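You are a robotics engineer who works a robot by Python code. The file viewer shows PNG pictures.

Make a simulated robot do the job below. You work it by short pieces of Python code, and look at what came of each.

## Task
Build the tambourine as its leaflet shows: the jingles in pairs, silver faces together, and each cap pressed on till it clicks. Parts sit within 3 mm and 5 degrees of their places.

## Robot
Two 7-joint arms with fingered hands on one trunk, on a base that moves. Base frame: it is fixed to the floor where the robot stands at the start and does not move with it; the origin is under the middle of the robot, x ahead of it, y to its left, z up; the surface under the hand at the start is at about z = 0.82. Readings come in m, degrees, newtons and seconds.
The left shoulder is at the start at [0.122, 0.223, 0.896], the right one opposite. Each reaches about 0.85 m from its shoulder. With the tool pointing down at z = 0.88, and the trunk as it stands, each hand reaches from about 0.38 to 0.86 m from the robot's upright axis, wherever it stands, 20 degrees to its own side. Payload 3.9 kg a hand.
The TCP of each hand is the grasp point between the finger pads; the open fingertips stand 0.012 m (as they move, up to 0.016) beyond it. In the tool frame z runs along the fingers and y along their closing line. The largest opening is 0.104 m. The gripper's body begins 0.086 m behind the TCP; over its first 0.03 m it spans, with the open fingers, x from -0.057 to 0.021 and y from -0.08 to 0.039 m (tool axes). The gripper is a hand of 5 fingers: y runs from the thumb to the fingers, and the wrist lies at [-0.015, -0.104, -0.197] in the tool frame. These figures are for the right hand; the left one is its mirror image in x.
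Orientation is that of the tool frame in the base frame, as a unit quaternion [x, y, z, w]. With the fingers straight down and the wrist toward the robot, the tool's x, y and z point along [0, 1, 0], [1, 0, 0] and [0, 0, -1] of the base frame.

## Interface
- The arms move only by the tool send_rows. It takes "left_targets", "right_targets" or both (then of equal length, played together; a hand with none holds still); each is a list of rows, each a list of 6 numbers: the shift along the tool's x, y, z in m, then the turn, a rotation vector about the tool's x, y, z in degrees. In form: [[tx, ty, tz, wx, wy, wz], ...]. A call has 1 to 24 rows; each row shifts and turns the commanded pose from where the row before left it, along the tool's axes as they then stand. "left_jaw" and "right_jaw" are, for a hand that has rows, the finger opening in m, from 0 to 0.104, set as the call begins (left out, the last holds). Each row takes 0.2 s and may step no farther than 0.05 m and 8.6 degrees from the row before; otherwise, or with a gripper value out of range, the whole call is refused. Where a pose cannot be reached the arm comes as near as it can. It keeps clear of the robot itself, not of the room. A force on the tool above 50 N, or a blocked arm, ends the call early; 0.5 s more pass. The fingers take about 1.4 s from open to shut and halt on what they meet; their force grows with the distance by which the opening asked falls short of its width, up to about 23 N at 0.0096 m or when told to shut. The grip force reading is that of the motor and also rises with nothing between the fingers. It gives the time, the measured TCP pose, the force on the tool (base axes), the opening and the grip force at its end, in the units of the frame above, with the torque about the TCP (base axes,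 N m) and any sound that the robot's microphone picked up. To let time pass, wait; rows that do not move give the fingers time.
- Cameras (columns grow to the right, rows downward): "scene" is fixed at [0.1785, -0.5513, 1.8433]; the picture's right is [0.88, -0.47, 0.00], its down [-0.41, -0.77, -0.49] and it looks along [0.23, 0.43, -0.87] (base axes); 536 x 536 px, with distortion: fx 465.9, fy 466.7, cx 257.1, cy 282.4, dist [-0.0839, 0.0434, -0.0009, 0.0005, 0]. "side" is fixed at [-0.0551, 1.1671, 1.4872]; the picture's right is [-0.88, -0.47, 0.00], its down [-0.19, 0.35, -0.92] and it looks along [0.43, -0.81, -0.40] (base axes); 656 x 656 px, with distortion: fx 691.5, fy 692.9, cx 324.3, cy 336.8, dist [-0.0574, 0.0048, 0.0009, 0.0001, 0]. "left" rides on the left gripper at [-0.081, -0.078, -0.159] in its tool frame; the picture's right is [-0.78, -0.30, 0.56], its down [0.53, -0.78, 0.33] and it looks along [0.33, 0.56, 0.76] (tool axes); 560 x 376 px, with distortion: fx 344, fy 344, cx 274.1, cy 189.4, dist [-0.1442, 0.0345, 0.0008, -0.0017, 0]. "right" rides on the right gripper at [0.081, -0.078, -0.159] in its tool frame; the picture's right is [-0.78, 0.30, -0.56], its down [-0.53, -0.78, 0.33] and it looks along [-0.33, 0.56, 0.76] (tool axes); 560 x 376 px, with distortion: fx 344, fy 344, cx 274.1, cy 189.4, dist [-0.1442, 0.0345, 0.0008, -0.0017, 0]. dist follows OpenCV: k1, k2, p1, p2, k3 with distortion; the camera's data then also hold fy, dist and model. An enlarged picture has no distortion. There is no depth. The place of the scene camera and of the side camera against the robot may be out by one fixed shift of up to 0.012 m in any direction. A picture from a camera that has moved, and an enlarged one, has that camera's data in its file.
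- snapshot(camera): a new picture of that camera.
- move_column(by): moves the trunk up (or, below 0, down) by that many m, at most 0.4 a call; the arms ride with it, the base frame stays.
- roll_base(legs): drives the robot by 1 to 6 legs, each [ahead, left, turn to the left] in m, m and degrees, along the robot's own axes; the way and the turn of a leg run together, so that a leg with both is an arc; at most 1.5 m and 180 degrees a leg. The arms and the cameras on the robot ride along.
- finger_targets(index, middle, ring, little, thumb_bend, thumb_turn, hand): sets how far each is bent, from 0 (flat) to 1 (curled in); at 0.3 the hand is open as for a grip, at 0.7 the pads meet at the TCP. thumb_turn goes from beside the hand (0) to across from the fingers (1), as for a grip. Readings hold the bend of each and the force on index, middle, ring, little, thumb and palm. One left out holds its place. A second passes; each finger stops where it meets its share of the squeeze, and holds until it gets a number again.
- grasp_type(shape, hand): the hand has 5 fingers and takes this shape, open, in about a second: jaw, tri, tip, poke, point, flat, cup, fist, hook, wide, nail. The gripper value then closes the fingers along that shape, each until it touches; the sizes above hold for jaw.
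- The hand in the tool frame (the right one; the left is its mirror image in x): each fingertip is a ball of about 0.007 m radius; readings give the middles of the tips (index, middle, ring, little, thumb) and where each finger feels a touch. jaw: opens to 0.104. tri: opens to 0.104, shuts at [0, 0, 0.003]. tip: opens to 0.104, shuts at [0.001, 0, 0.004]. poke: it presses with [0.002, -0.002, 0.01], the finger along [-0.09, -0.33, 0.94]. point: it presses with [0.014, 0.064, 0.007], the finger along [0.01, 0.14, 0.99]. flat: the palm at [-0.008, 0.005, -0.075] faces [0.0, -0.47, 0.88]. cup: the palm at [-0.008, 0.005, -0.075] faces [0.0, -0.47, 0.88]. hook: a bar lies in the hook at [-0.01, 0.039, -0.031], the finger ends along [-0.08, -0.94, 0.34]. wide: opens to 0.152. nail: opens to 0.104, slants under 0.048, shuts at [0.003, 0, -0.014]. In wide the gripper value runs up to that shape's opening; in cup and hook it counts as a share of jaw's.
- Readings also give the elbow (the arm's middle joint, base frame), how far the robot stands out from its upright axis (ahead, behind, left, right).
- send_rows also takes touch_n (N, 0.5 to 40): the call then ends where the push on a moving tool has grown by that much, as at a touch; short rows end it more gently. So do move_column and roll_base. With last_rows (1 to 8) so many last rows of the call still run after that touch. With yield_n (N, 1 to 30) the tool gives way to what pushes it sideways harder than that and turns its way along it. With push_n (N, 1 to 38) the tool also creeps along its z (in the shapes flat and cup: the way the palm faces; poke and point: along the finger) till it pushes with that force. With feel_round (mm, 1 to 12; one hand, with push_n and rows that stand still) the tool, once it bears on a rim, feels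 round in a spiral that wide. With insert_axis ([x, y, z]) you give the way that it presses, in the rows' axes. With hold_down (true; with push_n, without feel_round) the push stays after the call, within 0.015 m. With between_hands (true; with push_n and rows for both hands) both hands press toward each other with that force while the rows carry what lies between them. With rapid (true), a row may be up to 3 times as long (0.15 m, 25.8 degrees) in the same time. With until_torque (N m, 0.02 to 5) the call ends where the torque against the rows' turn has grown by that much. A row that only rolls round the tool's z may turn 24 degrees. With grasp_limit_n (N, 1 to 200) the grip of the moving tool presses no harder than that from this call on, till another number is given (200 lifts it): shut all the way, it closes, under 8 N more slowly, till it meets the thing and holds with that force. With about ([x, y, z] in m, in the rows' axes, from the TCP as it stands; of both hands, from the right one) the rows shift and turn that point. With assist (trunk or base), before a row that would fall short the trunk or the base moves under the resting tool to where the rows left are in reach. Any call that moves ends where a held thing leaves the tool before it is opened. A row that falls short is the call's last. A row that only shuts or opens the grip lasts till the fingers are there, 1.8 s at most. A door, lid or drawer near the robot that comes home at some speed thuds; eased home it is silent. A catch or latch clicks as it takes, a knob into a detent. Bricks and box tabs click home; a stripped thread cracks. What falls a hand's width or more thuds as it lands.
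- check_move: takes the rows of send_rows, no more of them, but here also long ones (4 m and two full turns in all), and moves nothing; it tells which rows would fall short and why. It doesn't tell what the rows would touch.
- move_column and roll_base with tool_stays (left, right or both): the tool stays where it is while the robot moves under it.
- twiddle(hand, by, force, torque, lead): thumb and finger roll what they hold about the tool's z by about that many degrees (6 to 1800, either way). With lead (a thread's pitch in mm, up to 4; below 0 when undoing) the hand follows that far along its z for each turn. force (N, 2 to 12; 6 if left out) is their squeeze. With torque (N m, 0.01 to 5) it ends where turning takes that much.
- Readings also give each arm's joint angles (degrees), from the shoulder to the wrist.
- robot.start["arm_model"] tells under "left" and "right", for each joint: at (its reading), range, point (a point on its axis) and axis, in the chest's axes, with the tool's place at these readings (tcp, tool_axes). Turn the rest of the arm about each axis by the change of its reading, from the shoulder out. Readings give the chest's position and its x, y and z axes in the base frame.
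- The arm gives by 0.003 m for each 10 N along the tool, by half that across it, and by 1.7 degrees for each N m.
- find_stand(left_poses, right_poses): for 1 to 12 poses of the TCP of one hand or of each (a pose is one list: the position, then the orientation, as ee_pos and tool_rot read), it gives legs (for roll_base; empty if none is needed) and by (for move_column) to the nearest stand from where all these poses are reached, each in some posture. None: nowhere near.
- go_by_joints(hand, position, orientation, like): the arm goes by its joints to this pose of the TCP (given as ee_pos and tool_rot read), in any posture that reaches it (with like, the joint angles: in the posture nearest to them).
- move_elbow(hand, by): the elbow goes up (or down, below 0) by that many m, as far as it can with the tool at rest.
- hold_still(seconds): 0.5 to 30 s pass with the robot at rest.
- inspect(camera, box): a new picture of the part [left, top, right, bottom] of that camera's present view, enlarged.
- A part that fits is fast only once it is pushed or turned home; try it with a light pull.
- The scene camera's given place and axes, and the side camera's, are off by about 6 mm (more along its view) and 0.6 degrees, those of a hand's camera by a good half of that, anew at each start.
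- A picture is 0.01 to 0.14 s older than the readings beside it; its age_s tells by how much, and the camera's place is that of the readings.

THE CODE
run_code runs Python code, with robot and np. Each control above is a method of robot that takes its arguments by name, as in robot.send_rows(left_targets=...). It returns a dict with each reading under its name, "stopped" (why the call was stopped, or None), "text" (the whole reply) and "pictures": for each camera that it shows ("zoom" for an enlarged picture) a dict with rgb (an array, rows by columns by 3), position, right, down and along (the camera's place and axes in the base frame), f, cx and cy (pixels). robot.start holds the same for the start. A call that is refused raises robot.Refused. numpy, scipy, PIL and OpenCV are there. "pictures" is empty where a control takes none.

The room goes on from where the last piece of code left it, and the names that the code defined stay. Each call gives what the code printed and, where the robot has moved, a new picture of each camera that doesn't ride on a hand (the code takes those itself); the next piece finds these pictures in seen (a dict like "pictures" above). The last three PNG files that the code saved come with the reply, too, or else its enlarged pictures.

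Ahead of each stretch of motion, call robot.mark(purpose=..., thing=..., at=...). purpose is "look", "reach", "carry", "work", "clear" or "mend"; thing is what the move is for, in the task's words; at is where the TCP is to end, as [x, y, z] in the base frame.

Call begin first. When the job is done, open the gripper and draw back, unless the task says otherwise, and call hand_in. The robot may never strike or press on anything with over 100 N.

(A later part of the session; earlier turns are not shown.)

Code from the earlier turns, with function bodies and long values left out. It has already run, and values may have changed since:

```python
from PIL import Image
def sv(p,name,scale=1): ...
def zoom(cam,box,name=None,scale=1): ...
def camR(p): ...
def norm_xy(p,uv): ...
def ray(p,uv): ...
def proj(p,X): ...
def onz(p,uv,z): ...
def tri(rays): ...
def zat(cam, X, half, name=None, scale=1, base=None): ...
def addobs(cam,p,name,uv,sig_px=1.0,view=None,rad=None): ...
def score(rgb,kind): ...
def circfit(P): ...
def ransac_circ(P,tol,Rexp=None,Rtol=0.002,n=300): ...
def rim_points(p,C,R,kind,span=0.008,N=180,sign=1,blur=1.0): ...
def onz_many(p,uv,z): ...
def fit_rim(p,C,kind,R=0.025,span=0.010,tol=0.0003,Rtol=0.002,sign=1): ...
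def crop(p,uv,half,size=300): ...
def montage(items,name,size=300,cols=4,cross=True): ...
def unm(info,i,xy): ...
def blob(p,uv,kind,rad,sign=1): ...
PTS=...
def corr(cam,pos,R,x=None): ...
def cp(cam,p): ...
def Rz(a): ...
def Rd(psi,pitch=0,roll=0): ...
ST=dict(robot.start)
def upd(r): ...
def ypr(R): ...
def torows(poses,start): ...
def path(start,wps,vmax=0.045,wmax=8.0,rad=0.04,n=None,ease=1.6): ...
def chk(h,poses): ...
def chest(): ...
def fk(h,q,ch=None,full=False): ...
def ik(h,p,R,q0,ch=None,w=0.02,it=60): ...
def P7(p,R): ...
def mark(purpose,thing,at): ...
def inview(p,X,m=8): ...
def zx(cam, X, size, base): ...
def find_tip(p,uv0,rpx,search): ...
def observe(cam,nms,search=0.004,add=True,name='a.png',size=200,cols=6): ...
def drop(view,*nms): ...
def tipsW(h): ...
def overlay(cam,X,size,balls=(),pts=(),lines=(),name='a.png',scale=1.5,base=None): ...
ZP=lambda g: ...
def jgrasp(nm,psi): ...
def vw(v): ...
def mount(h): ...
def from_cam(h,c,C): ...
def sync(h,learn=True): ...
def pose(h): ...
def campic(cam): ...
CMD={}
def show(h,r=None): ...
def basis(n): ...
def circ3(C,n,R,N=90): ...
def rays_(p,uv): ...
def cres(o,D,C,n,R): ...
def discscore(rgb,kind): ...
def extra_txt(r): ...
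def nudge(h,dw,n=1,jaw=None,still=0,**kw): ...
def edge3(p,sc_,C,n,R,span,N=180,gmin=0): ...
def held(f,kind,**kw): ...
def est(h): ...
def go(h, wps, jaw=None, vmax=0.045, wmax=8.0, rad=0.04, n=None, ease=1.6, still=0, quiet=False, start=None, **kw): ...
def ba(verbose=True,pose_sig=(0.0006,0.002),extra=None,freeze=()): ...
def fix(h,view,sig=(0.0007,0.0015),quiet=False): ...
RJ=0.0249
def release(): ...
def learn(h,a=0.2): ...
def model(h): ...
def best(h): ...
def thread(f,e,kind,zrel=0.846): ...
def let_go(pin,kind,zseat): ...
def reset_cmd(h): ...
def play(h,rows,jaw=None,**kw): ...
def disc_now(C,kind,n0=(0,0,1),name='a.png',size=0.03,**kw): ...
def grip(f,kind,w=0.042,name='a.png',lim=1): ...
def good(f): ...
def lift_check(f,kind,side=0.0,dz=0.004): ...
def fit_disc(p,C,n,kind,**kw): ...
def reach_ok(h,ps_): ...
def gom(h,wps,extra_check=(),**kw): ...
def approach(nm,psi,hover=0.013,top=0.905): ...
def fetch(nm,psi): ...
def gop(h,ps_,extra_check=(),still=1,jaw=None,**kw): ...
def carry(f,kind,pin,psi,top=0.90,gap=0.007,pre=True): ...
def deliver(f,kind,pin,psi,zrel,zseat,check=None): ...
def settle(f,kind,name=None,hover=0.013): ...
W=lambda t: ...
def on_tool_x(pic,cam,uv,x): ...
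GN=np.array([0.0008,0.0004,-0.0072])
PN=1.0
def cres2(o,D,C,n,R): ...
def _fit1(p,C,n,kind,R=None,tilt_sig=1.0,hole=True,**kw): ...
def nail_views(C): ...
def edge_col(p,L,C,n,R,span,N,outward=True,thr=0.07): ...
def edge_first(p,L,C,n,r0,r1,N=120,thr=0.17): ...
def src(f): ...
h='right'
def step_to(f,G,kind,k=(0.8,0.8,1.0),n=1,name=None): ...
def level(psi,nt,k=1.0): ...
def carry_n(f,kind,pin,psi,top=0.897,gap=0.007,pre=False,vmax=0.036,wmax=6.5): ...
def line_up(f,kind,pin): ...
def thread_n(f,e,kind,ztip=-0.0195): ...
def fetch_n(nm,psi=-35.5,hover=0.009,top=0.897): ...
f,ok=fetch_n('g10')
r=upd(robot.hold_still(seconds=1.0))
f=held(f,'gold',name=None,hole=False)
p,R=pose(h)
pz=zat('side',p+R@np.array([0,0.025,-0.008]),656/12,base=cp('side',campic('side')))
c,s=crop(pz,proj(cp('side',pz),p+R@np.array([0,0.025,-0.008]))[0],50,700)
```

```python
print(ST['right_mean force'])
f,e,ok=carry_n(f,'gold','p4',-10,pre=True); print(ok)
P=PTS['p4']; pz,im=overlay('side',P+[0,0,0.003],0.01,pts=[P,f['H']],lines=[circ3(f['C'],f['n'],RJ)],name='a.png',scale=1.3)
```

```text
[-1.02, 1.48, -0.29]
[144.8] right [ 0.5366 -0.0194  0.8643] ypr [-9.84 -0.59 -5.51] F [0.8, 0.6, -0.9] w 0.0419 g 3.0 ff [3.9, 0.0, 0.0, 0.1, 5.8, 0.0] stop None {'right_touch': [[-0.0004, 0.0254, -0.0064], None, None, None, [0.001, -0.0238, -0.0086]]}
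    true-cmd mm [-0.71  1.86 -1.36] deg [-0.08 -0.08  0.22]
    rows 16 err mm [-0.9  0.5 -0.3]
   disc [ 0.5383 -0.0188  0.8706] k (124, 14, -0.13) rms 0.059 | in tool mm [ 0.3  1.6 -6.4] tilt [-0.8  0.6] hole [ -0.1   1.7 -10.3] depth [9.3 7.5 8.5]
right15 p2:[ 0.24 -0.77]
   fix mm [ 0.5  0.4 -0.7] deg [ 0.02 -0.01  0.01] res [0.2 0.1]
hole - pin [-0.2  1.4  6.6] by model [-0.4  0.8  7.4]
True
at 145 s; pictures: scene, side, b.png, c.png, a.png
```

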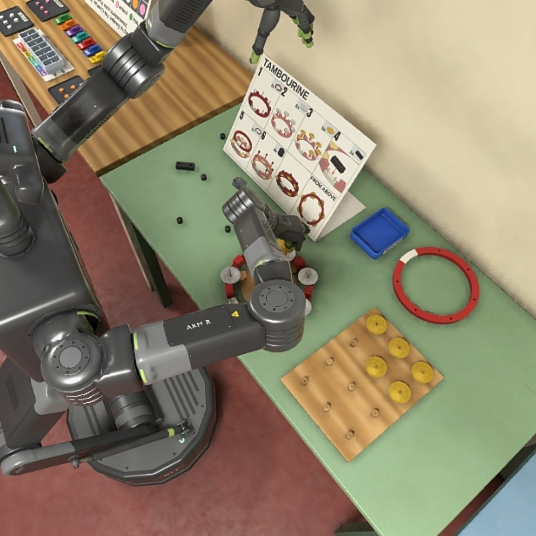

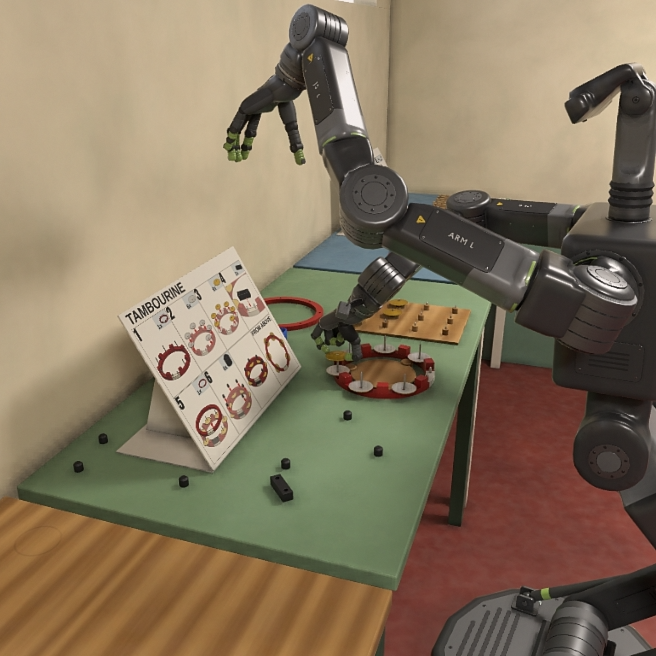

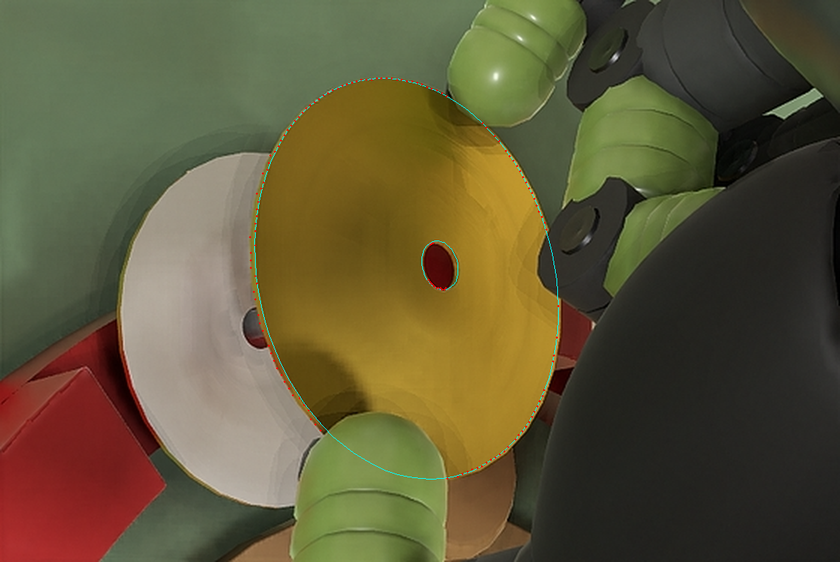

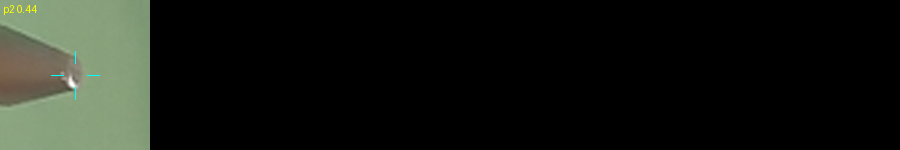

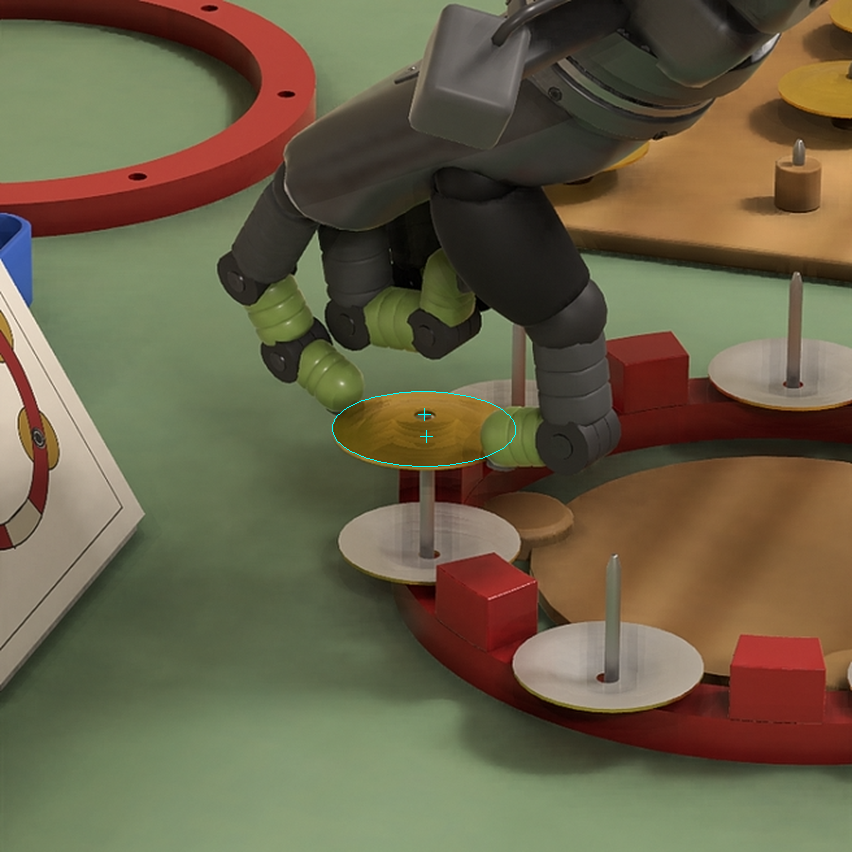

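```python
def thread_g(f,e,ztip=-0.0205):
    R=CMD[h][1]; a=np.array([-e[0],-e[1],-max(e[2]-0.0045,0)]); b=np.array([0,0,-(e[2]+0.004)-a[2]]); c=np.array([0,0,ztip-(f['Ht'][2]-0.004)])
    r=play(h,[[*map(float,R.T@a),0,0,0]]+[[*map(float,R.T@b/2),0,0,0]]*2+[[*map(float,R.T@c),0,0,0]],touch_n=None) if False else play(h,[[*map(float,R.T@a),0,0,0]]+[[*map(float,R.T@b/3),0,0,0]]*3); show(h,r)
    f2=held(f,'gold',name='b.png',hole=False)
    if np.linalg.norm(f2['Ct']-f['Ct'])>0.002 or np.abs(f2['nt']-f['nt']).max()>0.1: print('NOT THREADED?'); return False
    r=nudge(h,c,n=1); show(h,r); return True
ok=thread_g(f,np.array([-0.0003,0.0012,0.007]))
if ok:
    learn(h); print('seated',let_go('p4','gold',0.8368))
    overlay('side',PTS['p4']-[0,0,0.015],0.01,name='a.png',scale=1.3)
```

```text
[145.9] right [ 0.5361 -0.0208  0.8531] ypr [-9.77 -0.56 -5.53] F [0.5, 1.1, -0.3] w 0.0419 g 3.3 ff [4.0, 0.1, 0.0, 0.0, 6.0, 0.0] stop None {'right_touch': [[-0.0001, 0.0257, -0.007], None, None, None, [0.0005, -0.0235, -0.0077]]}
    true-cmd mm [-1.48  1.68 -1.56] deg [-0.1  -0.04  0.28]
   disc [ 0.5378 -0.0202  0.8593] k (128, 0, None) rms 0.058 | in tool mm [ 0.3  1.6 -6.3] tilt [-0.8  0.7] hole [ -0.2   1.7 -10.2] depth [9.3 7.4 8.4]
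[146.4] right [ 0.5374 -0.0211  0.8445] ypr [-9.87 -0.55 -5.49] F [0.5, 0.1, -0.1] w 0.0419 g 3.1 ff [3.9, 0.1, 0.0, 0.1, 5.9, 0.0] stop None {'right_touch': [[-0.0006, 0.0241, -0.0069], None, None, None, [0.0015, -0.0243, -0.0082]]}
    true-cmd mm [-0.18  1.38 -3.98] deg [-0.06 -0.04  0.18]
   disc [ 0.5379 -0.0201  0.8351] k (134, 0, None) rms 0.064 | in tool mm [ 2.3  1.1 11.1] tilt [0.2 0. ] hole [1.9 1.2 7.1] depth [-8.1 -9.7 -9.3]
seated True
at 148 s; pictures: scene, side, b.png, a.png
```

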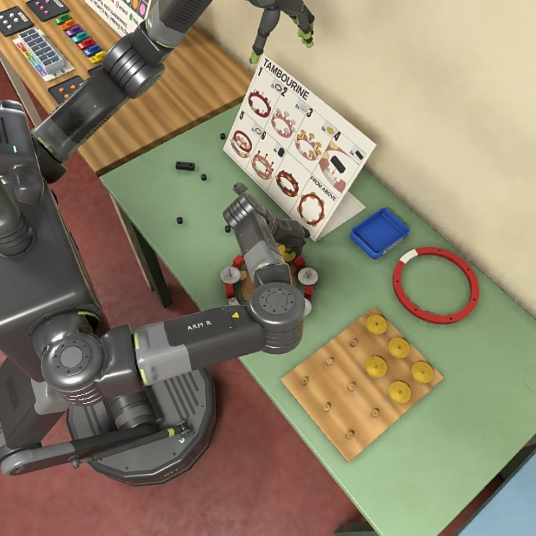

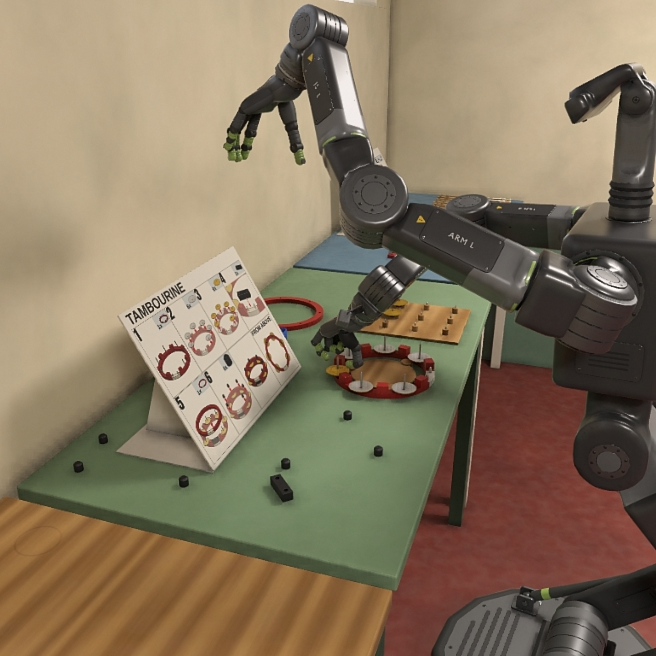

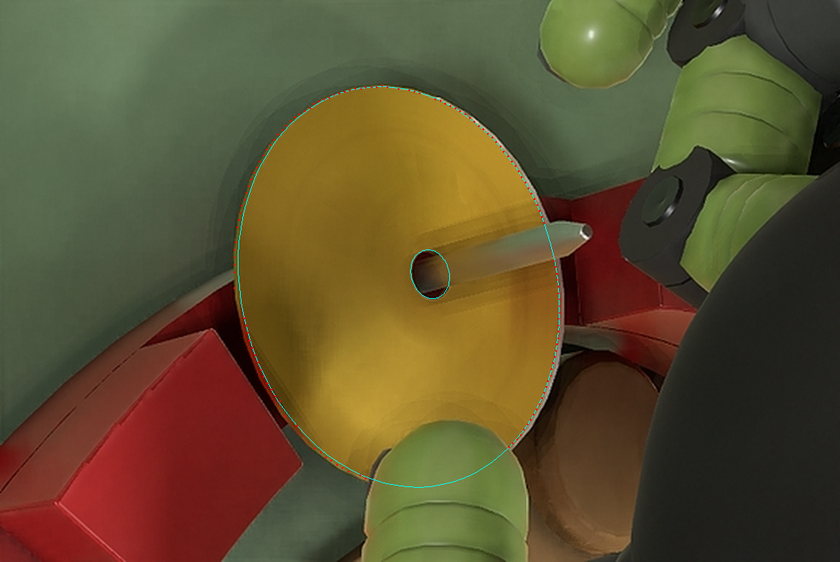

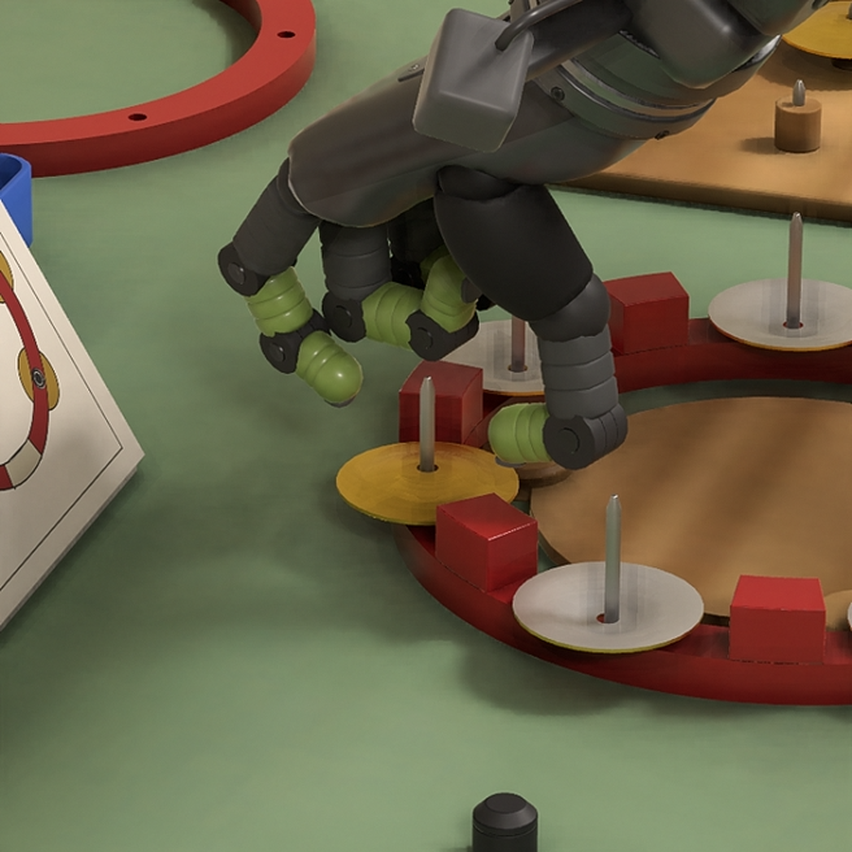

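```python
GN=np.array([0.0005,0.0009,-0.0070])
def notch_ok(f):
    t=ST['right_touch']; ff=ST['right_finger forces']
    return t[0] is not None and t[4] is not None and t[0][2]>-0.0095 and t[4][2]>-0.0105 and f['Ct'][2]>-0.0078 and abs(f['tl'][1])<3.5 and abs(f['tl'][0])<9 and ff[0]>2 and ff[4]>2
def gold_to(nm,pin,psi,psit=-35.5):
    f,ok=fetch_n(nm,psit)
    if not ok: print('GRIP DOUBTFUL'); return f,None,False
    pre=True
    if not notch_ok(f):
        mark('carry','gold jingle',[*PTS[pin][:2],0.846])
        r=nudge(h,[0,0,0.0025],n=2,still=1); show(h,r); f=held(f,'gold',name='a.png',hole=False)
        if not notch_ok(f): print('NOT IN NOTCH'); return f,None,False
    f,e,ok=carry_n(f,'gold',pin,psi,pre=pre)
    return f,e,ok
def gold_on(f,e,pin):
    pf=best(h); em=pf+est(h)[1]@f['Ht']-PTS[pin]; e=0.7*e+0.3*em
    if not thread_g(f,e,ztip=-0.0195): return False
    learn(h); ok=let_go(pin,'gold',0.8362); print('seated',ok); return ok
for pin in ('p5','p6','p1','p2','p3'):
    print(pin,[(ps,reach_ok(h,path((model(h),CMD[h][1]),[(model(h)+[0,0,0.05],None),(PTS[pin]+[0,0,0.03],Rd(ps,PN)),(PTS[pin]-[0,0,0.022],Rd(ps,PN))]))) for ps in (-35,-20,0)])
f,e,ok=gold_to('g00','p5',-20); print(ok)
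```

```text
p5 [(-35, True), (-20, True), (0, True)]
p6 [(-35, True), (-20, True), (0, True)]
p1 [(-35, True), (-20, True), (0, True)]
p2 [(-35, True), (-20, True), (0, True)]
p3 [(-35, True), (-20, True), (0, True)]
[150.8] right [ 0.6267 -0.2959  0.8404] ypr [-35.43   0.88  -0.07] F [-0.5, 0.2, 0.0] w 0.0468 g 0.0 ff [0.1, 0.1, 0.1, 0.0, 0.1, 0.0] stop None {}
    true-cmd mm [-1.2   2.81 -0.69] deg [-0.13 -0.05  0.07]
    rows 12 err mm [-1.1  1.3  1.3]
   disc [ 0.6285 -0.2978  0.8372] k (137, 0, None) rms 0.065 | in tool mm [-0.5  2.6  3.2] tilt [ 0.3 -0.3] hole [-0.5  2.5 -0.8] depth [ 0.   0.1 -2.2]
   disc [ 0.6267 -0.2988  0.8373] k (118, 0, None) rms 0.067 | in tool mm [-0.4  0.2 -7.3] tilt [ 0.5 -4.9] hole [ -0.3  -0.2 -11.3] depth [12.5 12.6  6.3]
[152.4] right [ 0.6265 -0.298   0.8305] ypr [-35.5    0.92  -0.13] F [-0.9, 0.3, 0.4] w 0.0432 g 3.5 ff [4.0, 0.0, 0.0, 0.1, 4.5, 0.1] stop None {'right_touch': [[-0.0013, 0.0246, -0.0087], None, None, None, [0.0019, -0.0243, -0.008]]}
    true-cmd mm [-1.85  1.9  -0.82] deg [-0.15  0.01 -0.  ]
   disc [ 0.6273 -0.3     0.837 ] k (115, 0, None) rms 0.064 | in tool mm [-1.2  1.7 -6.6] tilt [ 0.1 -0.1] hole [ -1.2   1.7 -10.6] depth [9.8 9.8 7.6]
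[157.0] right [0.4605 0.0241 0.8627] ypr [-20.12   0.82  -0.35] F [0.2, 1.1, 0.0] w 0.0431 g 2.7 ff [5.0, 0.0, 0.0, 0.1, 5.4, 0.0] stop None {'right_touch': [[-0.0003, 0.0246, -0.0081], None, None, None, [0.001, -0.0237, -0.0074]]}
    true-cmd mm [-1.47  1.84 -2.17] deg [-0.37 -0.05 -0.12]
    rows 18 err mm [-1.  0. -1.]
   disc [0.4617 0.0232 0.8703] k (98, 33, 0.01) rms 0.073 | in tool mm [-0.4  1.4 -7.6] tilt [1.4 1.3] hole [ -0.3   1.4 -11.6] depth [10.  10.2  9.3]
right16 
   fix mm [0. 0. 0.] deg [0. 0. 0.] res []
hole - pin [-1.  1.  7.] by model [-0.6  1.   7.3]
True
at 157 s; pictures: scene, side, a.png, b.png
```

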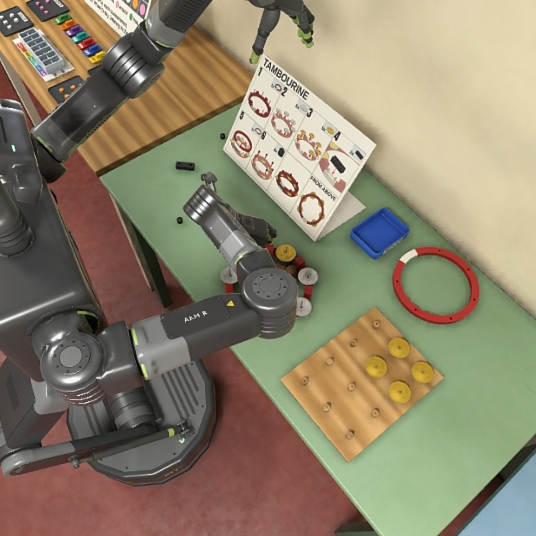

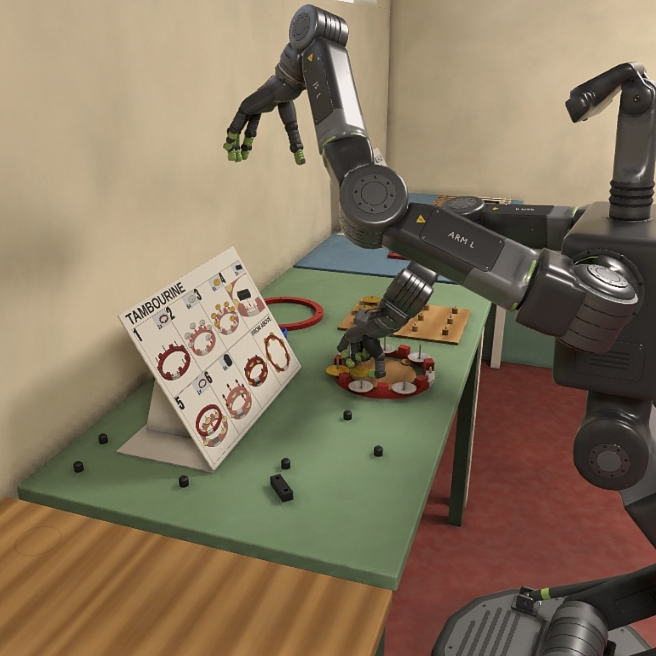

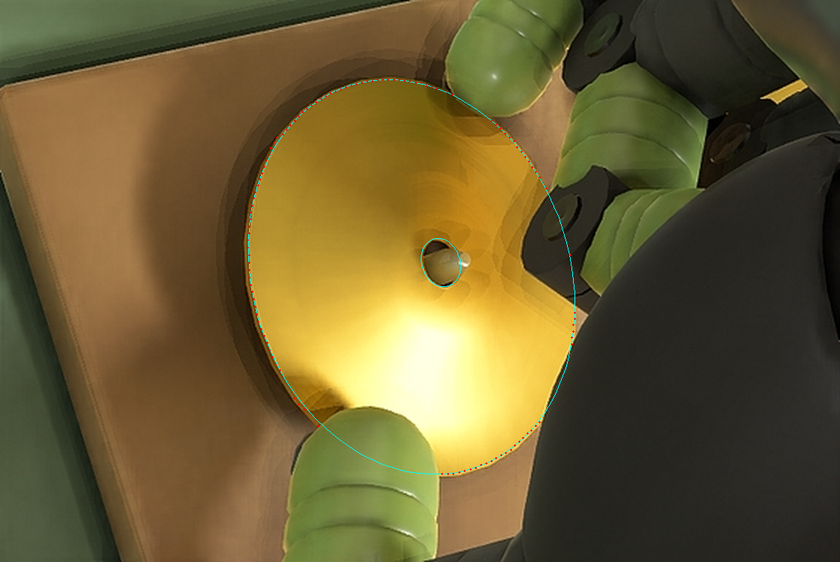

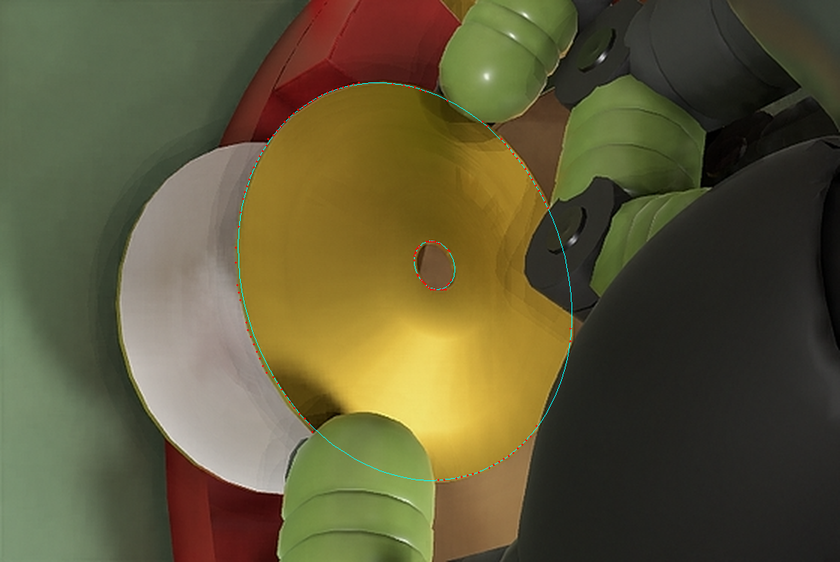

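```python
GN=np.array([0.0004,0.0014,-0.0069])
f=held(f,'gold',name=None)
ok=gold_on(f,e,'p5')
if ok:
    f,e,ok=gold_to('g11','p6',-35.5); print(ok)
```

```text
disc [0.4616 0.0234 0.8702] k (94, 35, -0.06) rms 0.062 | in tool mm [-0.3  1.2 -7.5] tilt [1.4 0.7] hole [ -0.2   1.2 -11.5] depth [10.2 10.5  9. ]
[158.1] right [0.4613 0.023  0.8504] ypr [-20.19   0.77  -0.23] F [0.7, 0.0, 0.2] w 0.0431 g 2.7 ff [5.2, 0.1, 0.0, 0.0, 5.5, 0.1] stop None {'right_touch': [[-0.0009, 0.0248, -0.008], None, None, None, [0.0011, -0.0236, -0.009]]}
    true-cmd mm [-1.55  1.82 -3.43] deg [-0.27 -0.14 -0.19]
   disc [0.4625 0.0221 0.858 ] k (107, 0, None) rms 0.066 | in tool mm [-0.5  1.4 -7.6] tilt [0.2 0.8] hole [ -0.5   1.4 -11.6] depth [10.3 10.3  9.1]
[158.8] right [0.4614 0.0222 0.848 ] ypr [-20.08   0.87  -0.43] F [-1.1, 0.6, -0.3] w 0.0431 g 2.7 ff [5.1, 0.0, 0.1, 0.1, 5.5, 0.0] stop None {'right_touch': [[-0.0005, 0.0254, -0.0082], None, None, None, [0.0012, -0.0242, -0.0083]]}
    true-cmd mm [-1.39  1.05 -1.91] deg [-0.43  0.02 -0.08]
   disc [0.461  0.0213 0.8359] k (137, 0, None) rms 0.064 | in tool mm [-1.  -0.3 12.6] tilt [ 0.  -0.7] hole [-1.  -0.4  8.6] depth [ -9.1  -9.2 -11.8]
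seated True
[163.8] right [ 0.5656 -0.3846  0.8413] ypr [-35.34   0.94   0.01] F [0.2, -0.1, -0.2] w 0.0465 g 0.0 ff [0.0, 0.0, 0.0, 0.0, 0.0, 0.1] stop None {}
    true-cmd mm [-0.92  0.44  0.11] deg [-0.03 -0.06  0.16]
    rows 15 err mm [-0.  -0.7  1.9]
   disc [ 0.5675 -0.3862  0.8366] k (143, 0, None) rms 0.062 | in tool mm [-0.2  2.6  4.7] tilt [ 0.5 -0.3] hole [-0.2  2.5  0.7] depth [-1.5 -1.4 -3.7]
   disc [ 0.5658 -0.3865  0.8358] k (133, 0, None) rms 0.064 | in tool mm [-1.5  0.4 -4.6] tilt [ 0.4 -1.1] hole [-1.5  0.2 -8.6] depth [8.2 8.3 5.3]
   disc [ 0.5656 -0.3865  0.8362] k (132, 0, None) rms 0.061 | in tool mm [ 0.   0.8 -7.2] tilt [ 0.5 -1.2] hole [  0.    0.7 -11.2] depth [10.8 10.9  7.7]
[165.7] right [ 0.5653 -0.3838  0.8302] ypr [-35.27   0.96   0.06] F [-1.1, 1.4, 2.5] w 0.0434 g 2.6 ff [2.2, 0.1, 0.0, 0.1, 4.5, 0.0] stop None {'right_touch': [[-0.0003, 0.0247, -0.0091], None, None, None, [0.0007, -0.0245, -0.0087]]}
    true-cmd mm [-0.05  2.59  1.4 ] deg [ 0.03 -0.07  0.22]
   disc [ 0.5666 -0.3852  0.8367] k (131, 0, None) rms 0.068 | in tool mm [-0.4  1.7 -6.5] tilt [-0.   0.3] hole [ -0.4   1.7 -10.5] depth [9.5 9.5 7.7]
[170.9] right [ 0.3802 -0.01    0.8631] ypr [-35.4    0.58  -0.01] F [0.2, -0.5, 0.3] w 0.0426 g 3.0 ff [4.8, 0.0, 0.0, 0.0, 6.5, 0.0] stop None {'right_touch': [[-0.001, 0.0262, -0.0079], None, None, None, [0.0018, -0.0233, -0.0083]]}
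    true-cmd mm [-1.6   1.22 -1.36] deg [-0.05 -0.    0.1 ]
    rows 20 err mm [-1.5 -0.1 -0.6]
   disc [ 0.3821 -0.0105  0.871 ] k (105, 25, -0.02) rms 0.065 | in tool mm [ 0.6  1.8 -7.8] tilt [3.6 1. ] hole [  0.9   1.8 -11.8] depth [10.  10.9  9.5]
right17 p2:[-0.11  0.37] p4:[-0.28  0.14] p5:[-0.08 -0.3 ]
   fix mm [0.6 0.5 0.2] deg [-0.01 -0.01 -0.04] res [0.  0.1 0.8 0.3 1.1 0.3]
hole - pin [0.  1.4 7.9] by model [-0.2  0.9  8. ]
True
at 171 s; pictures: scene, side, a.png, b.png, c.png
```

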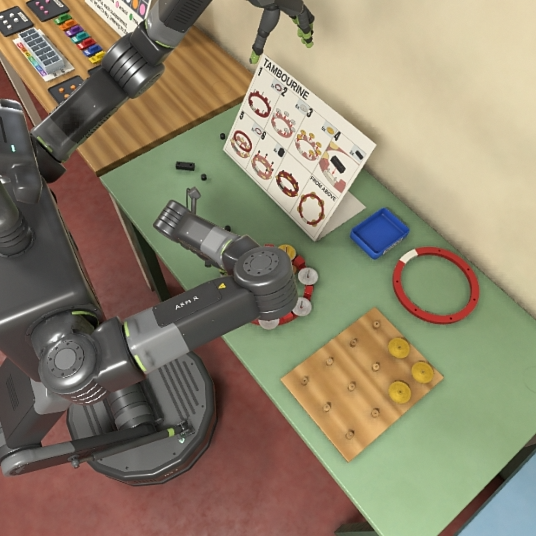

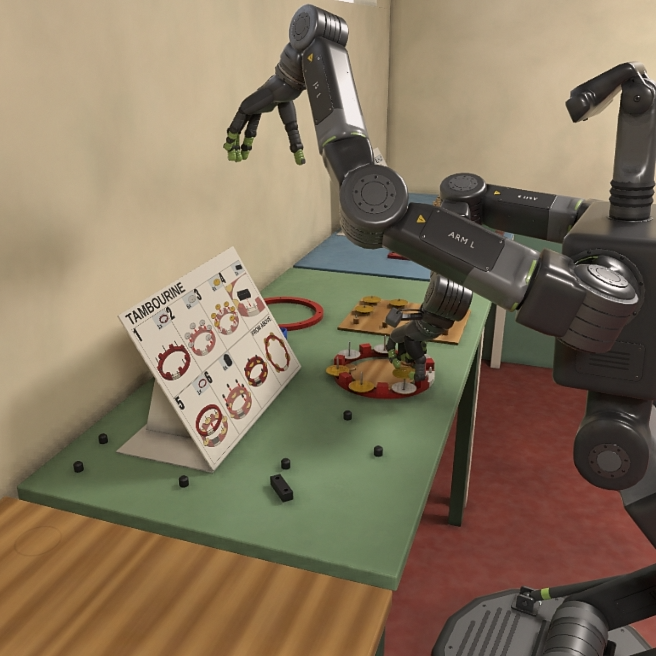

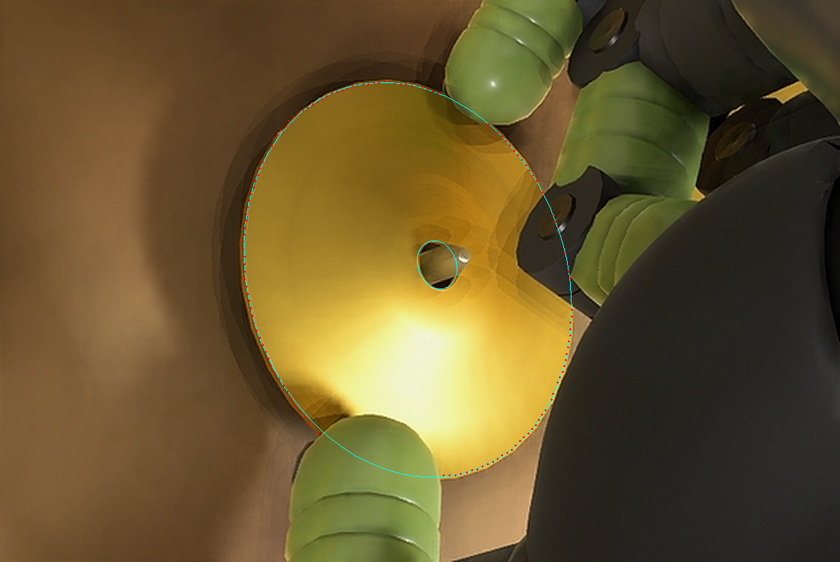

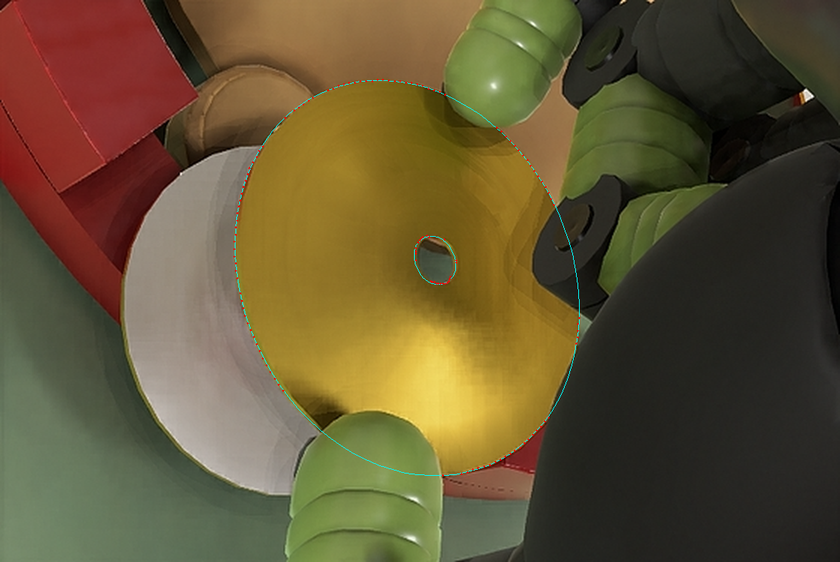

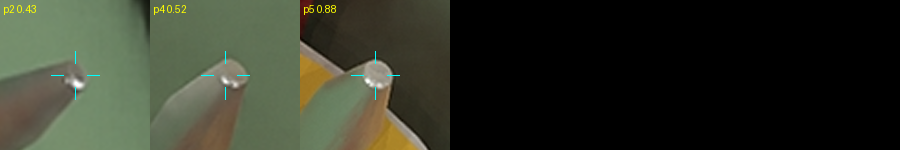

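```python
CAPS0={'c1':(0.447,0.136),'c2':(0.344,0.222),'c3':(0.466,0.329),'c4':(0.586,0.452),'c5':(0.768,0.506),'c6':(0.796,0.421),'blk':(0.434,0.394)}
STORE=[]
def stash(cam,names=CAPS0):
    base=campic(cam); b=cp(cam,base); got=[]
    for k,xy in names.items():
        X=np.r_[xy[:2],0.83]
        if inview(b,X):
            p=zx(cam,X,0.03,base); STORE.append((k,cam,p)); got.append(k)
    print('stash',cam,got)
stash('right')
def fetch_n(nm,psi=-35.5,hover=0.008,top=0.897,bias=np.array([0.0006,0.0011,0.0003])):
    R=Rd(psi,PN); g=PTS[nm]-R@GN; p=model(h); R1=CMD[h][1]
    mark('reach','gold jingle',g)
    gom(h,[(np.r_[p[:2],top],R1),(np.r_[g[:2],top-0.015],R),(g+[0,0,hover],R)],extra_check=[(g,R)],vmax=0.042,wmax=8,rad=[0.02,0.03],ease=2.2,still=1)
    f=disc_now(PTS[nm],'gold',name=None,hole=False,tilt_sig=0.003)
    if f['k'][0]<100: print('BAD FIT'); return f,False
    d=f['Ct']-GN-bias; d0=np.array([0,0,hover]); d=d0+np.array([0.8,0.8,1.0])*(d-d0); a=np.array([d[0],d[1],d[2]-0.005]); b=d-a
    r=play(h,[[*map(float,a),0,0,0],[*map(float,b),0,0,0]]); learn(h)
    for i in range(2):
        p,R2=pose(h); f=disc_now(p+R2@GN,'gold',name='a.png',hole=False); e=f['Ct']-GN
        if f['k'][0]<100 or np.abs(f['tl']).max()>5.5: print('TILTED/BAD FIT'); return f,False
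        if abs(e[0])<0.0018 and abs(e[1])<0.0014 and -0.0014<e[2]<0.0010: break
        if i==1: print('NOT CENTRED'); return f,False
        nudge(h,CMD[h][1]@e*0.7)
    r=play(h,[[0.]*6],jaw=0.036,grasp_limit_n=3); show(h,r)
    f=held(f,'gold',name='a.png',hole=False); ff=ST['right_finger forces']
    return f,(ff[0]>1.5 and ff[4]>1.5 and ST['right_gripper_width']>0.039 and np.abs(f['tl']).max()<8 and f['Ct'][2]<-0.0054)
ok=gold_on(f,e,'p6')
if ok:
    f,e,ok=gold_to('g01','p3',-25); print(ok)
```

```text
stash right []
[171.9] right [ 0.3802 -0.0123  0.8509] ypr [-35.47   0.52  -0.09] F [0.5, 0.2, -0.1] w 0.0426 g 2.8 ff [4.9, 0.0, 0.0, 0.0, 6.6, 0.0] stop None {'right_touch': [[-0.0015, 0.026, -0.0081], None, None, None, [0.0017, -0.0236, -0.0084]]}
    true-cmd mm [-1.68  0.19 -1.6 ] deg [-0.16 -0.    0.03]
   disc [ 0.382  -0.0133  0.8581] k (99, 0, None) rms 0.074 | in tool mm [ 0.3  2.  -7.2] tilt [4.2 0.4] hole [  0.6   2.  -11.2] depth [ 9.4 10.5  8.6]
[172.4] right [ 0.3805 -0.0124  0.8462] ypr [-35.29   0.59  -0.08] F [-0.7, 0.7, -0.6] w 0.0426 g 3.2 ff [4.8, 0.0, 0.0, 0.0, 6.4, 0.0] stop None {'right_touch': [[-0.0008, 0.0258, -0.0079], None, None, None, [0.0024, -0.0245, -0.0087]]}
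    true-cmd mm [-1.37  0.1  -2.66] deg [-0.1   0.05  0.21]
   disc [ 0.382  -0.0126  0.8362] k (137, 0, None) rms 0.067 | in tool mm [ 0.7  1.4 10.4] tilt [0.3 0.2] hole [0.8 1.4 6.4] depth [-7.5 -7.4 -9. ]
seated True
[177.5] right [ 0.6412 -0.3723  0.8412] ypr [-35.4    0.95  -0.19] F [0.2, -0.7, -0.1] w 0.047 g 0.0 ff [0.1, 0.0, 0.0, 0.0, 0.0, 0.1] stop None {}
    true-cmd mm [ 0.37 -0.05  1.4 ] deg [-0.19  0.07  0.11]
    rows 16 err mm [ 1.7 -0.1  2. ]
   disc [ 0.6416 -0.3736  0.8382] k (135, 0, None) rms 0.064 | in tool mm [-0.8  1.   3. ] tilt [ 0.2 -0.3] hole [-0.8  1.  -1. ] depth [ 0.3  0.3 -2. ]
   disc [ 0.6419 -0.3734  0.8367] k (124, 0, None) rms 0.055 | in tool mm [ 0.3  2.9 -6.8] tilt [-0.5  2.3] hole [  0.3   3.  -10.8] depth [9.1 8.9 8.9]
   disc [ 0.6417 -0.3738  0.836 ] k (131, 0, None) rms 0.058 | in tool mm [ 0.1  2.6 -6.7] tilt [-0.3  1.3] hole [  0.1   2.6 -10.7] depth [9.3 9.2 8.3]
[179.7] right [ 0.6397 -0.3721  0.83  ] ypr [-35.37   0.89  -0.08] F [1.0, -0.9, 2.0] w 0.0436 g 2.8 ff [4.0, 0.0, 0.0, 0.1, 3.9, 0.0] stop None {'right_touch': [[0.0002, 0.026, -0.0082], None, None, None, [0.0019, -0.0237, -0.0087]]}
    true-cmd mm [-0.07  1.23 -0.16] deg [-0.13 -0.04  0.13]
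   disc [ 0.6415 -0.3732  0.8366] k (124, 0, None) rms 0.064 | in tool mm [ 0.1  2.1 -6.6] tilt [-0.1  1.6] hole [  0.1   2.1 -10.6] depth [9.1 9.1 8.5]
[183.9] right [ 0.5509 -0.1074  0.8631] ypr [-24.86  -0.67  -0.23] F [-0.3, 0.0, -1.0] w 0.0429 g 3.4 ff [2.8, 0.1, 0.0, 0.0, 4.0, 0.0] stop None {'right_touch': [[0.0007, 0.0246, -0.0091], None, None, None, [0.001, -0.0247, -0.0084]]}
    true-cmd mm [-1.01 -1.17 -0.88] deg [0.04 0.07 0.14]
    rows 16 err mm [-0.3 -1.5 -0.1]
   disc [ 0.5518 -0.1071  0.8704] k (124, 33, -0.0) rms 0.057 | in tool mm [ 0.6  0.8 -7.2] tilt [-5.2 -0.8] hole [  0.2   0.8 -11.2] depth [10.5  9.1  8.7]
right18 p4:[ 0.21 -1.94]
   fix mm [ 0.1  1.4 -0.1] deg [-0. -0. -0.] res [0.2 0. ]
hole - pin [-1.3  0.6  7.3] by model [-1.3 -0.4  7.5]
True
at 184 s; pictures: scene, side, a.png, b.png, c.png
```

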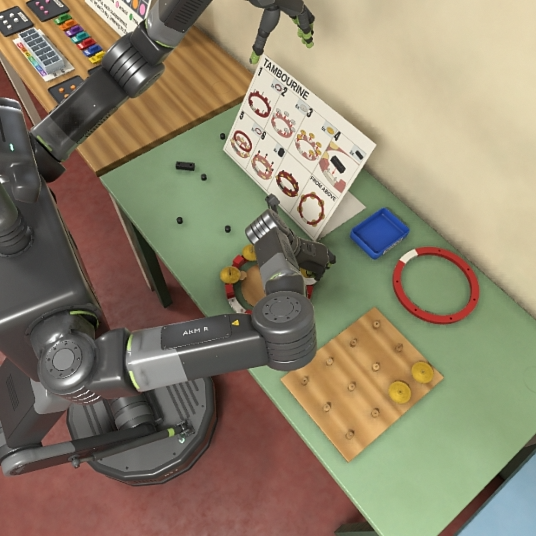

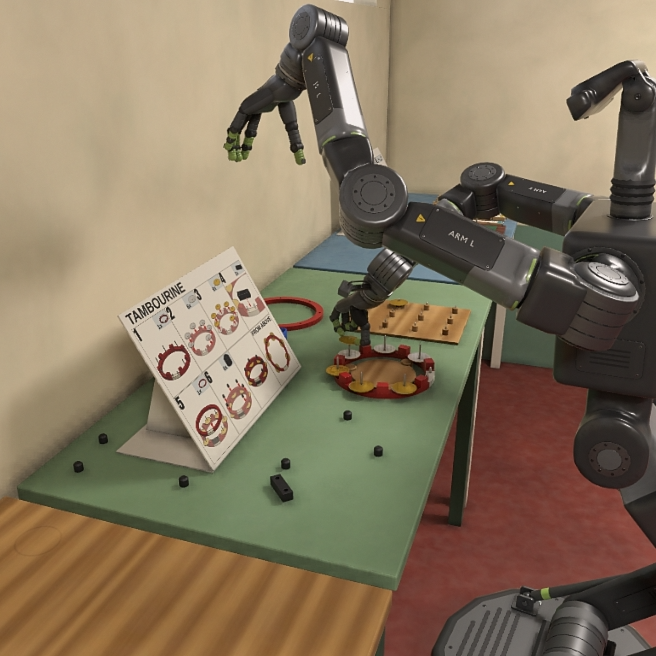

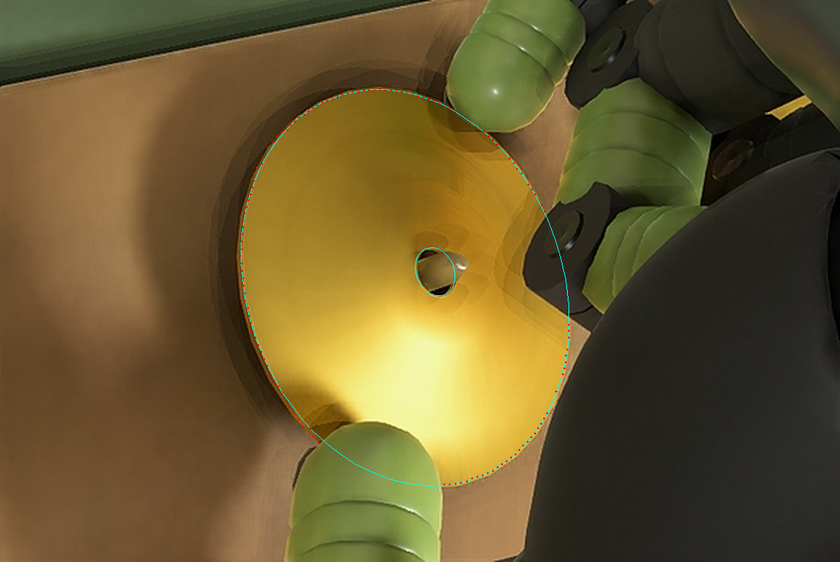

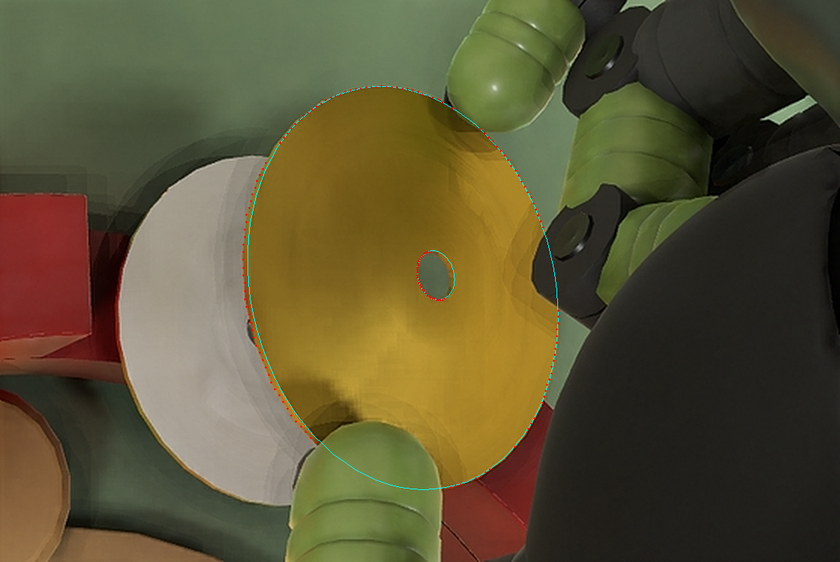

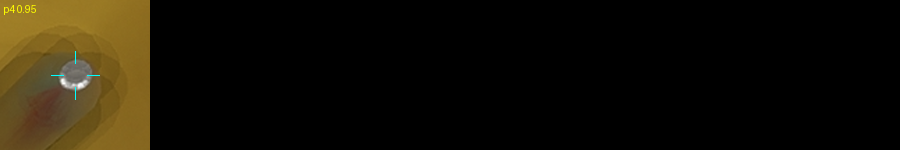

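```python
def fetch_n(nm,psi=-35.5,hover=0.008,top=0.897):
    R=Rd(psi,PN); g=PTS[nm]-R@GN; p=model(h); R1=CMD[h][1]
    mark('reach','gold jingle',g)
    gom(h,[(np.r_[p[:2],top],R1),(np.r_[g[:2],top-0.015],R),(g+[0,0,hover],R)],extra_check=[(g,R)],vmax=0.042,wmax=8,rad=[0.02,0.03],ease=2.2,still=1)
    f=disc_now(PTS[nm],'gold',name=None,hole=False,tilt_sig=0.003)
    if f['k'][0]<100: print('BAD FIT'); return f,False
    d=f['Ct']-GN; d0=np.array([0,0,hover]); d=d0+np.array([0.7,0.4,0.8])*(d-d0); a=np.array([d[0],d[1],d[2]-0.005]); b=d-a
    r=play(h,[[*map(float,a),0,0,0],[*map(float,b),0,0,0]]); learn(h)
    for i in range(2):
        p,R2=pose(h); f=disc_now(p+R2@GN,'gold',name='a.png',hole=False); e=f['Ct']-GN
        if f['k'][0]<100 or np.abs(f['tl']).max()>5.5: print('TILTED/BAD FIT'); return f,False
        if abs(e[0])<0.0018 and abs(e[1])<0.0016 and -0.0014<e[2]<0.0010: break
        if i==1: print('NOT CENTRED'); return f,False
        nudge(h,CMD[h][1]@e*0.7)
    r=play(h,[[0.]*6],jaw=0.036,grasp_limit_n=3); show(h,r)
    f=held(f,'gold',name='a.png',hole=False); ff=ST['right_finger forces']
    return f,(ff[0]>1.5 and ff[4]>1.5 and ST['right_gripper_width']>0.039 and np.abs(f['tl']).max()<8 and f['Ct'][2]<-0.0054)
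ok=gold_on(f,e,'p3')
if ok:
    f,e,ok=gold_to('g02','p2',-35.5); print(ok)
```

```text
[185.2] right [ 0.552  -0.1054  0.8516] ypr [-24.77  -1.    -0.28] F [0.3, -0.2, -1.3] w 0.0429 g 2.7 ff [2.8, 0.0, 0.1, 0.0, 4.2, 0.0] stop None {'right_touch': [[0.0006, 0.0246, -0.007], None, None, None, [0.0011, -0.0248, -0.0077]]}
    true-cmd mm [-1.16  1.1  -1.07] deg [-0.15 -0.21  0.23]
   disc [ 0.5528 -0.1049  0.8592] k (124, 0, None) rms 0.061 | in tool mm [ 0.8  0.6 -7.6] tilt [-5.4 -1. ] hole [  0.4   0.6 -11.6] depth [10.7  9.3  9.1]
[185.7] right [ 0.5507 -0.1059  0.8462] ypr [-24.8   -1.04  -0.4 ] F [0.7, -0.4, -0.8] w 0.0428 g 3.1 ff [3.0, 0.1, 0.0, 0.0, 4.6, 0.1] stop None {'right_touch': [[0.0015, 0.0256, -0.0068], None, None, None, [0.0017, -0.0241, -0.0082]]}
    true-cmd mm [-2.47  0.63 -2.17] deg [-0.27 -0.19  0.2 ]
   disc [ 0.5513 -0.1047  0.8356] k (131, 0, None) rms 0.073 | in tool mm [ 1.2 -0.1 11. ] tilt [-0.2 -0.2] hole [ 1.1 -0.   7. ] depth [-8.7 -8.9 -8.9]
seated True
[190.6] right [ 0.6523 -0.4438  0.8412] ypr [-35.43   0.79  -0.01] F [0.0, -0.5, 0.0] w 0.0476 g 0.1 ff [0.0, 0.0, 0.0, 0.1, 0.0, 0.1] stop None {}
    true-cmd mm [-0.59  1.78  1.66] deg [-0.13 -0.16  0.07]
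    rows 14 err mm [0.7 0.8 2.6]
   disc [ 0.6523 -0.4469  0.8378] k (129, 0, None) rms 0.071 | in tool mm [-2.5  1.9  3.4] tilt [ 0.3 -0.3] hole [-2.5  1.8 -0.6] depth [-0.2 -0.1 -2.3]
   disc [ 0.6536 -0.4459  0.8386] k (128, 0, None) rms 0.067 | in tool mm [-0.2  2.  -7.7] tilt [0.3 1.9] hole [ -0.2   2.1 -11.7] depth [ 9.9 10.   9.7]
[192.2] right [ 0.6519 -0.445   0.8315] ypr [-35.36   0.73   0.03] F [0.6, 0.4, 0.6] w 0.0433 g 3.0 ff [4.1, 0.0, 0.0, 0.0, 4.0, 0.0] stop None {'right_touch': [[0.0001, 0.0259, -0.0088], None, None, None, [0.0025, -0.0246, -0.0097]]}
    true-cmd mm [0.21 2.24 1.8 ] deg [-0.14 -0.24  0.14]
   disc [ 0.6533 -0.4466  0.8381] k (114, 0, None) rms 0.067 | in tool mm [-0.6  2.  -6.7] tilt [-0.1  1.5] hole [ -0.6   2.  -10.7] depth [9.1 9.1 8.5]
[196.0] right [ 0.4921 -0.1659  0.8617] ypr [-35.39  -0.66  -0.16] F [0.2, -0.3, 0.0] w 0.0428 g 2.7 ff [3.7, 0.1, 0.0, 0.1, 6.2, 0.1] stop None {'right_touch': [[-0.0002, 0.0252, -0.0067], None, None, None, [0.0009, -0.0238, -0.0078]]}
    true-cmd mm [-2.42  4.33 -1.69] deg [-0.    0.09  0.11]
    rows 17 err mm [-1.   3.1 -1.2]
   disc [ 0.493  -0.1664  0.8689] k (140, 33, 0.01) rms 0.053 | in tool mm [ 0.1  1.2 -7.1] tilt [-6.1 -0. ] hole [ -0.4   1.2 -11.1] depth [10.2  8.6  8.9]
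right19 p3:[-1.51  0.73]
   fix mm [ 0.5 -0.1  0.3] deg [ 0.   -0.   -0.01] res [0.1 0.2]
hole - pin [-1.   3.7  6.5] by model [-1.2  2.8  6.5]
True
at 196 s; pictures: scene, side, a.png, b.png, c.png
```

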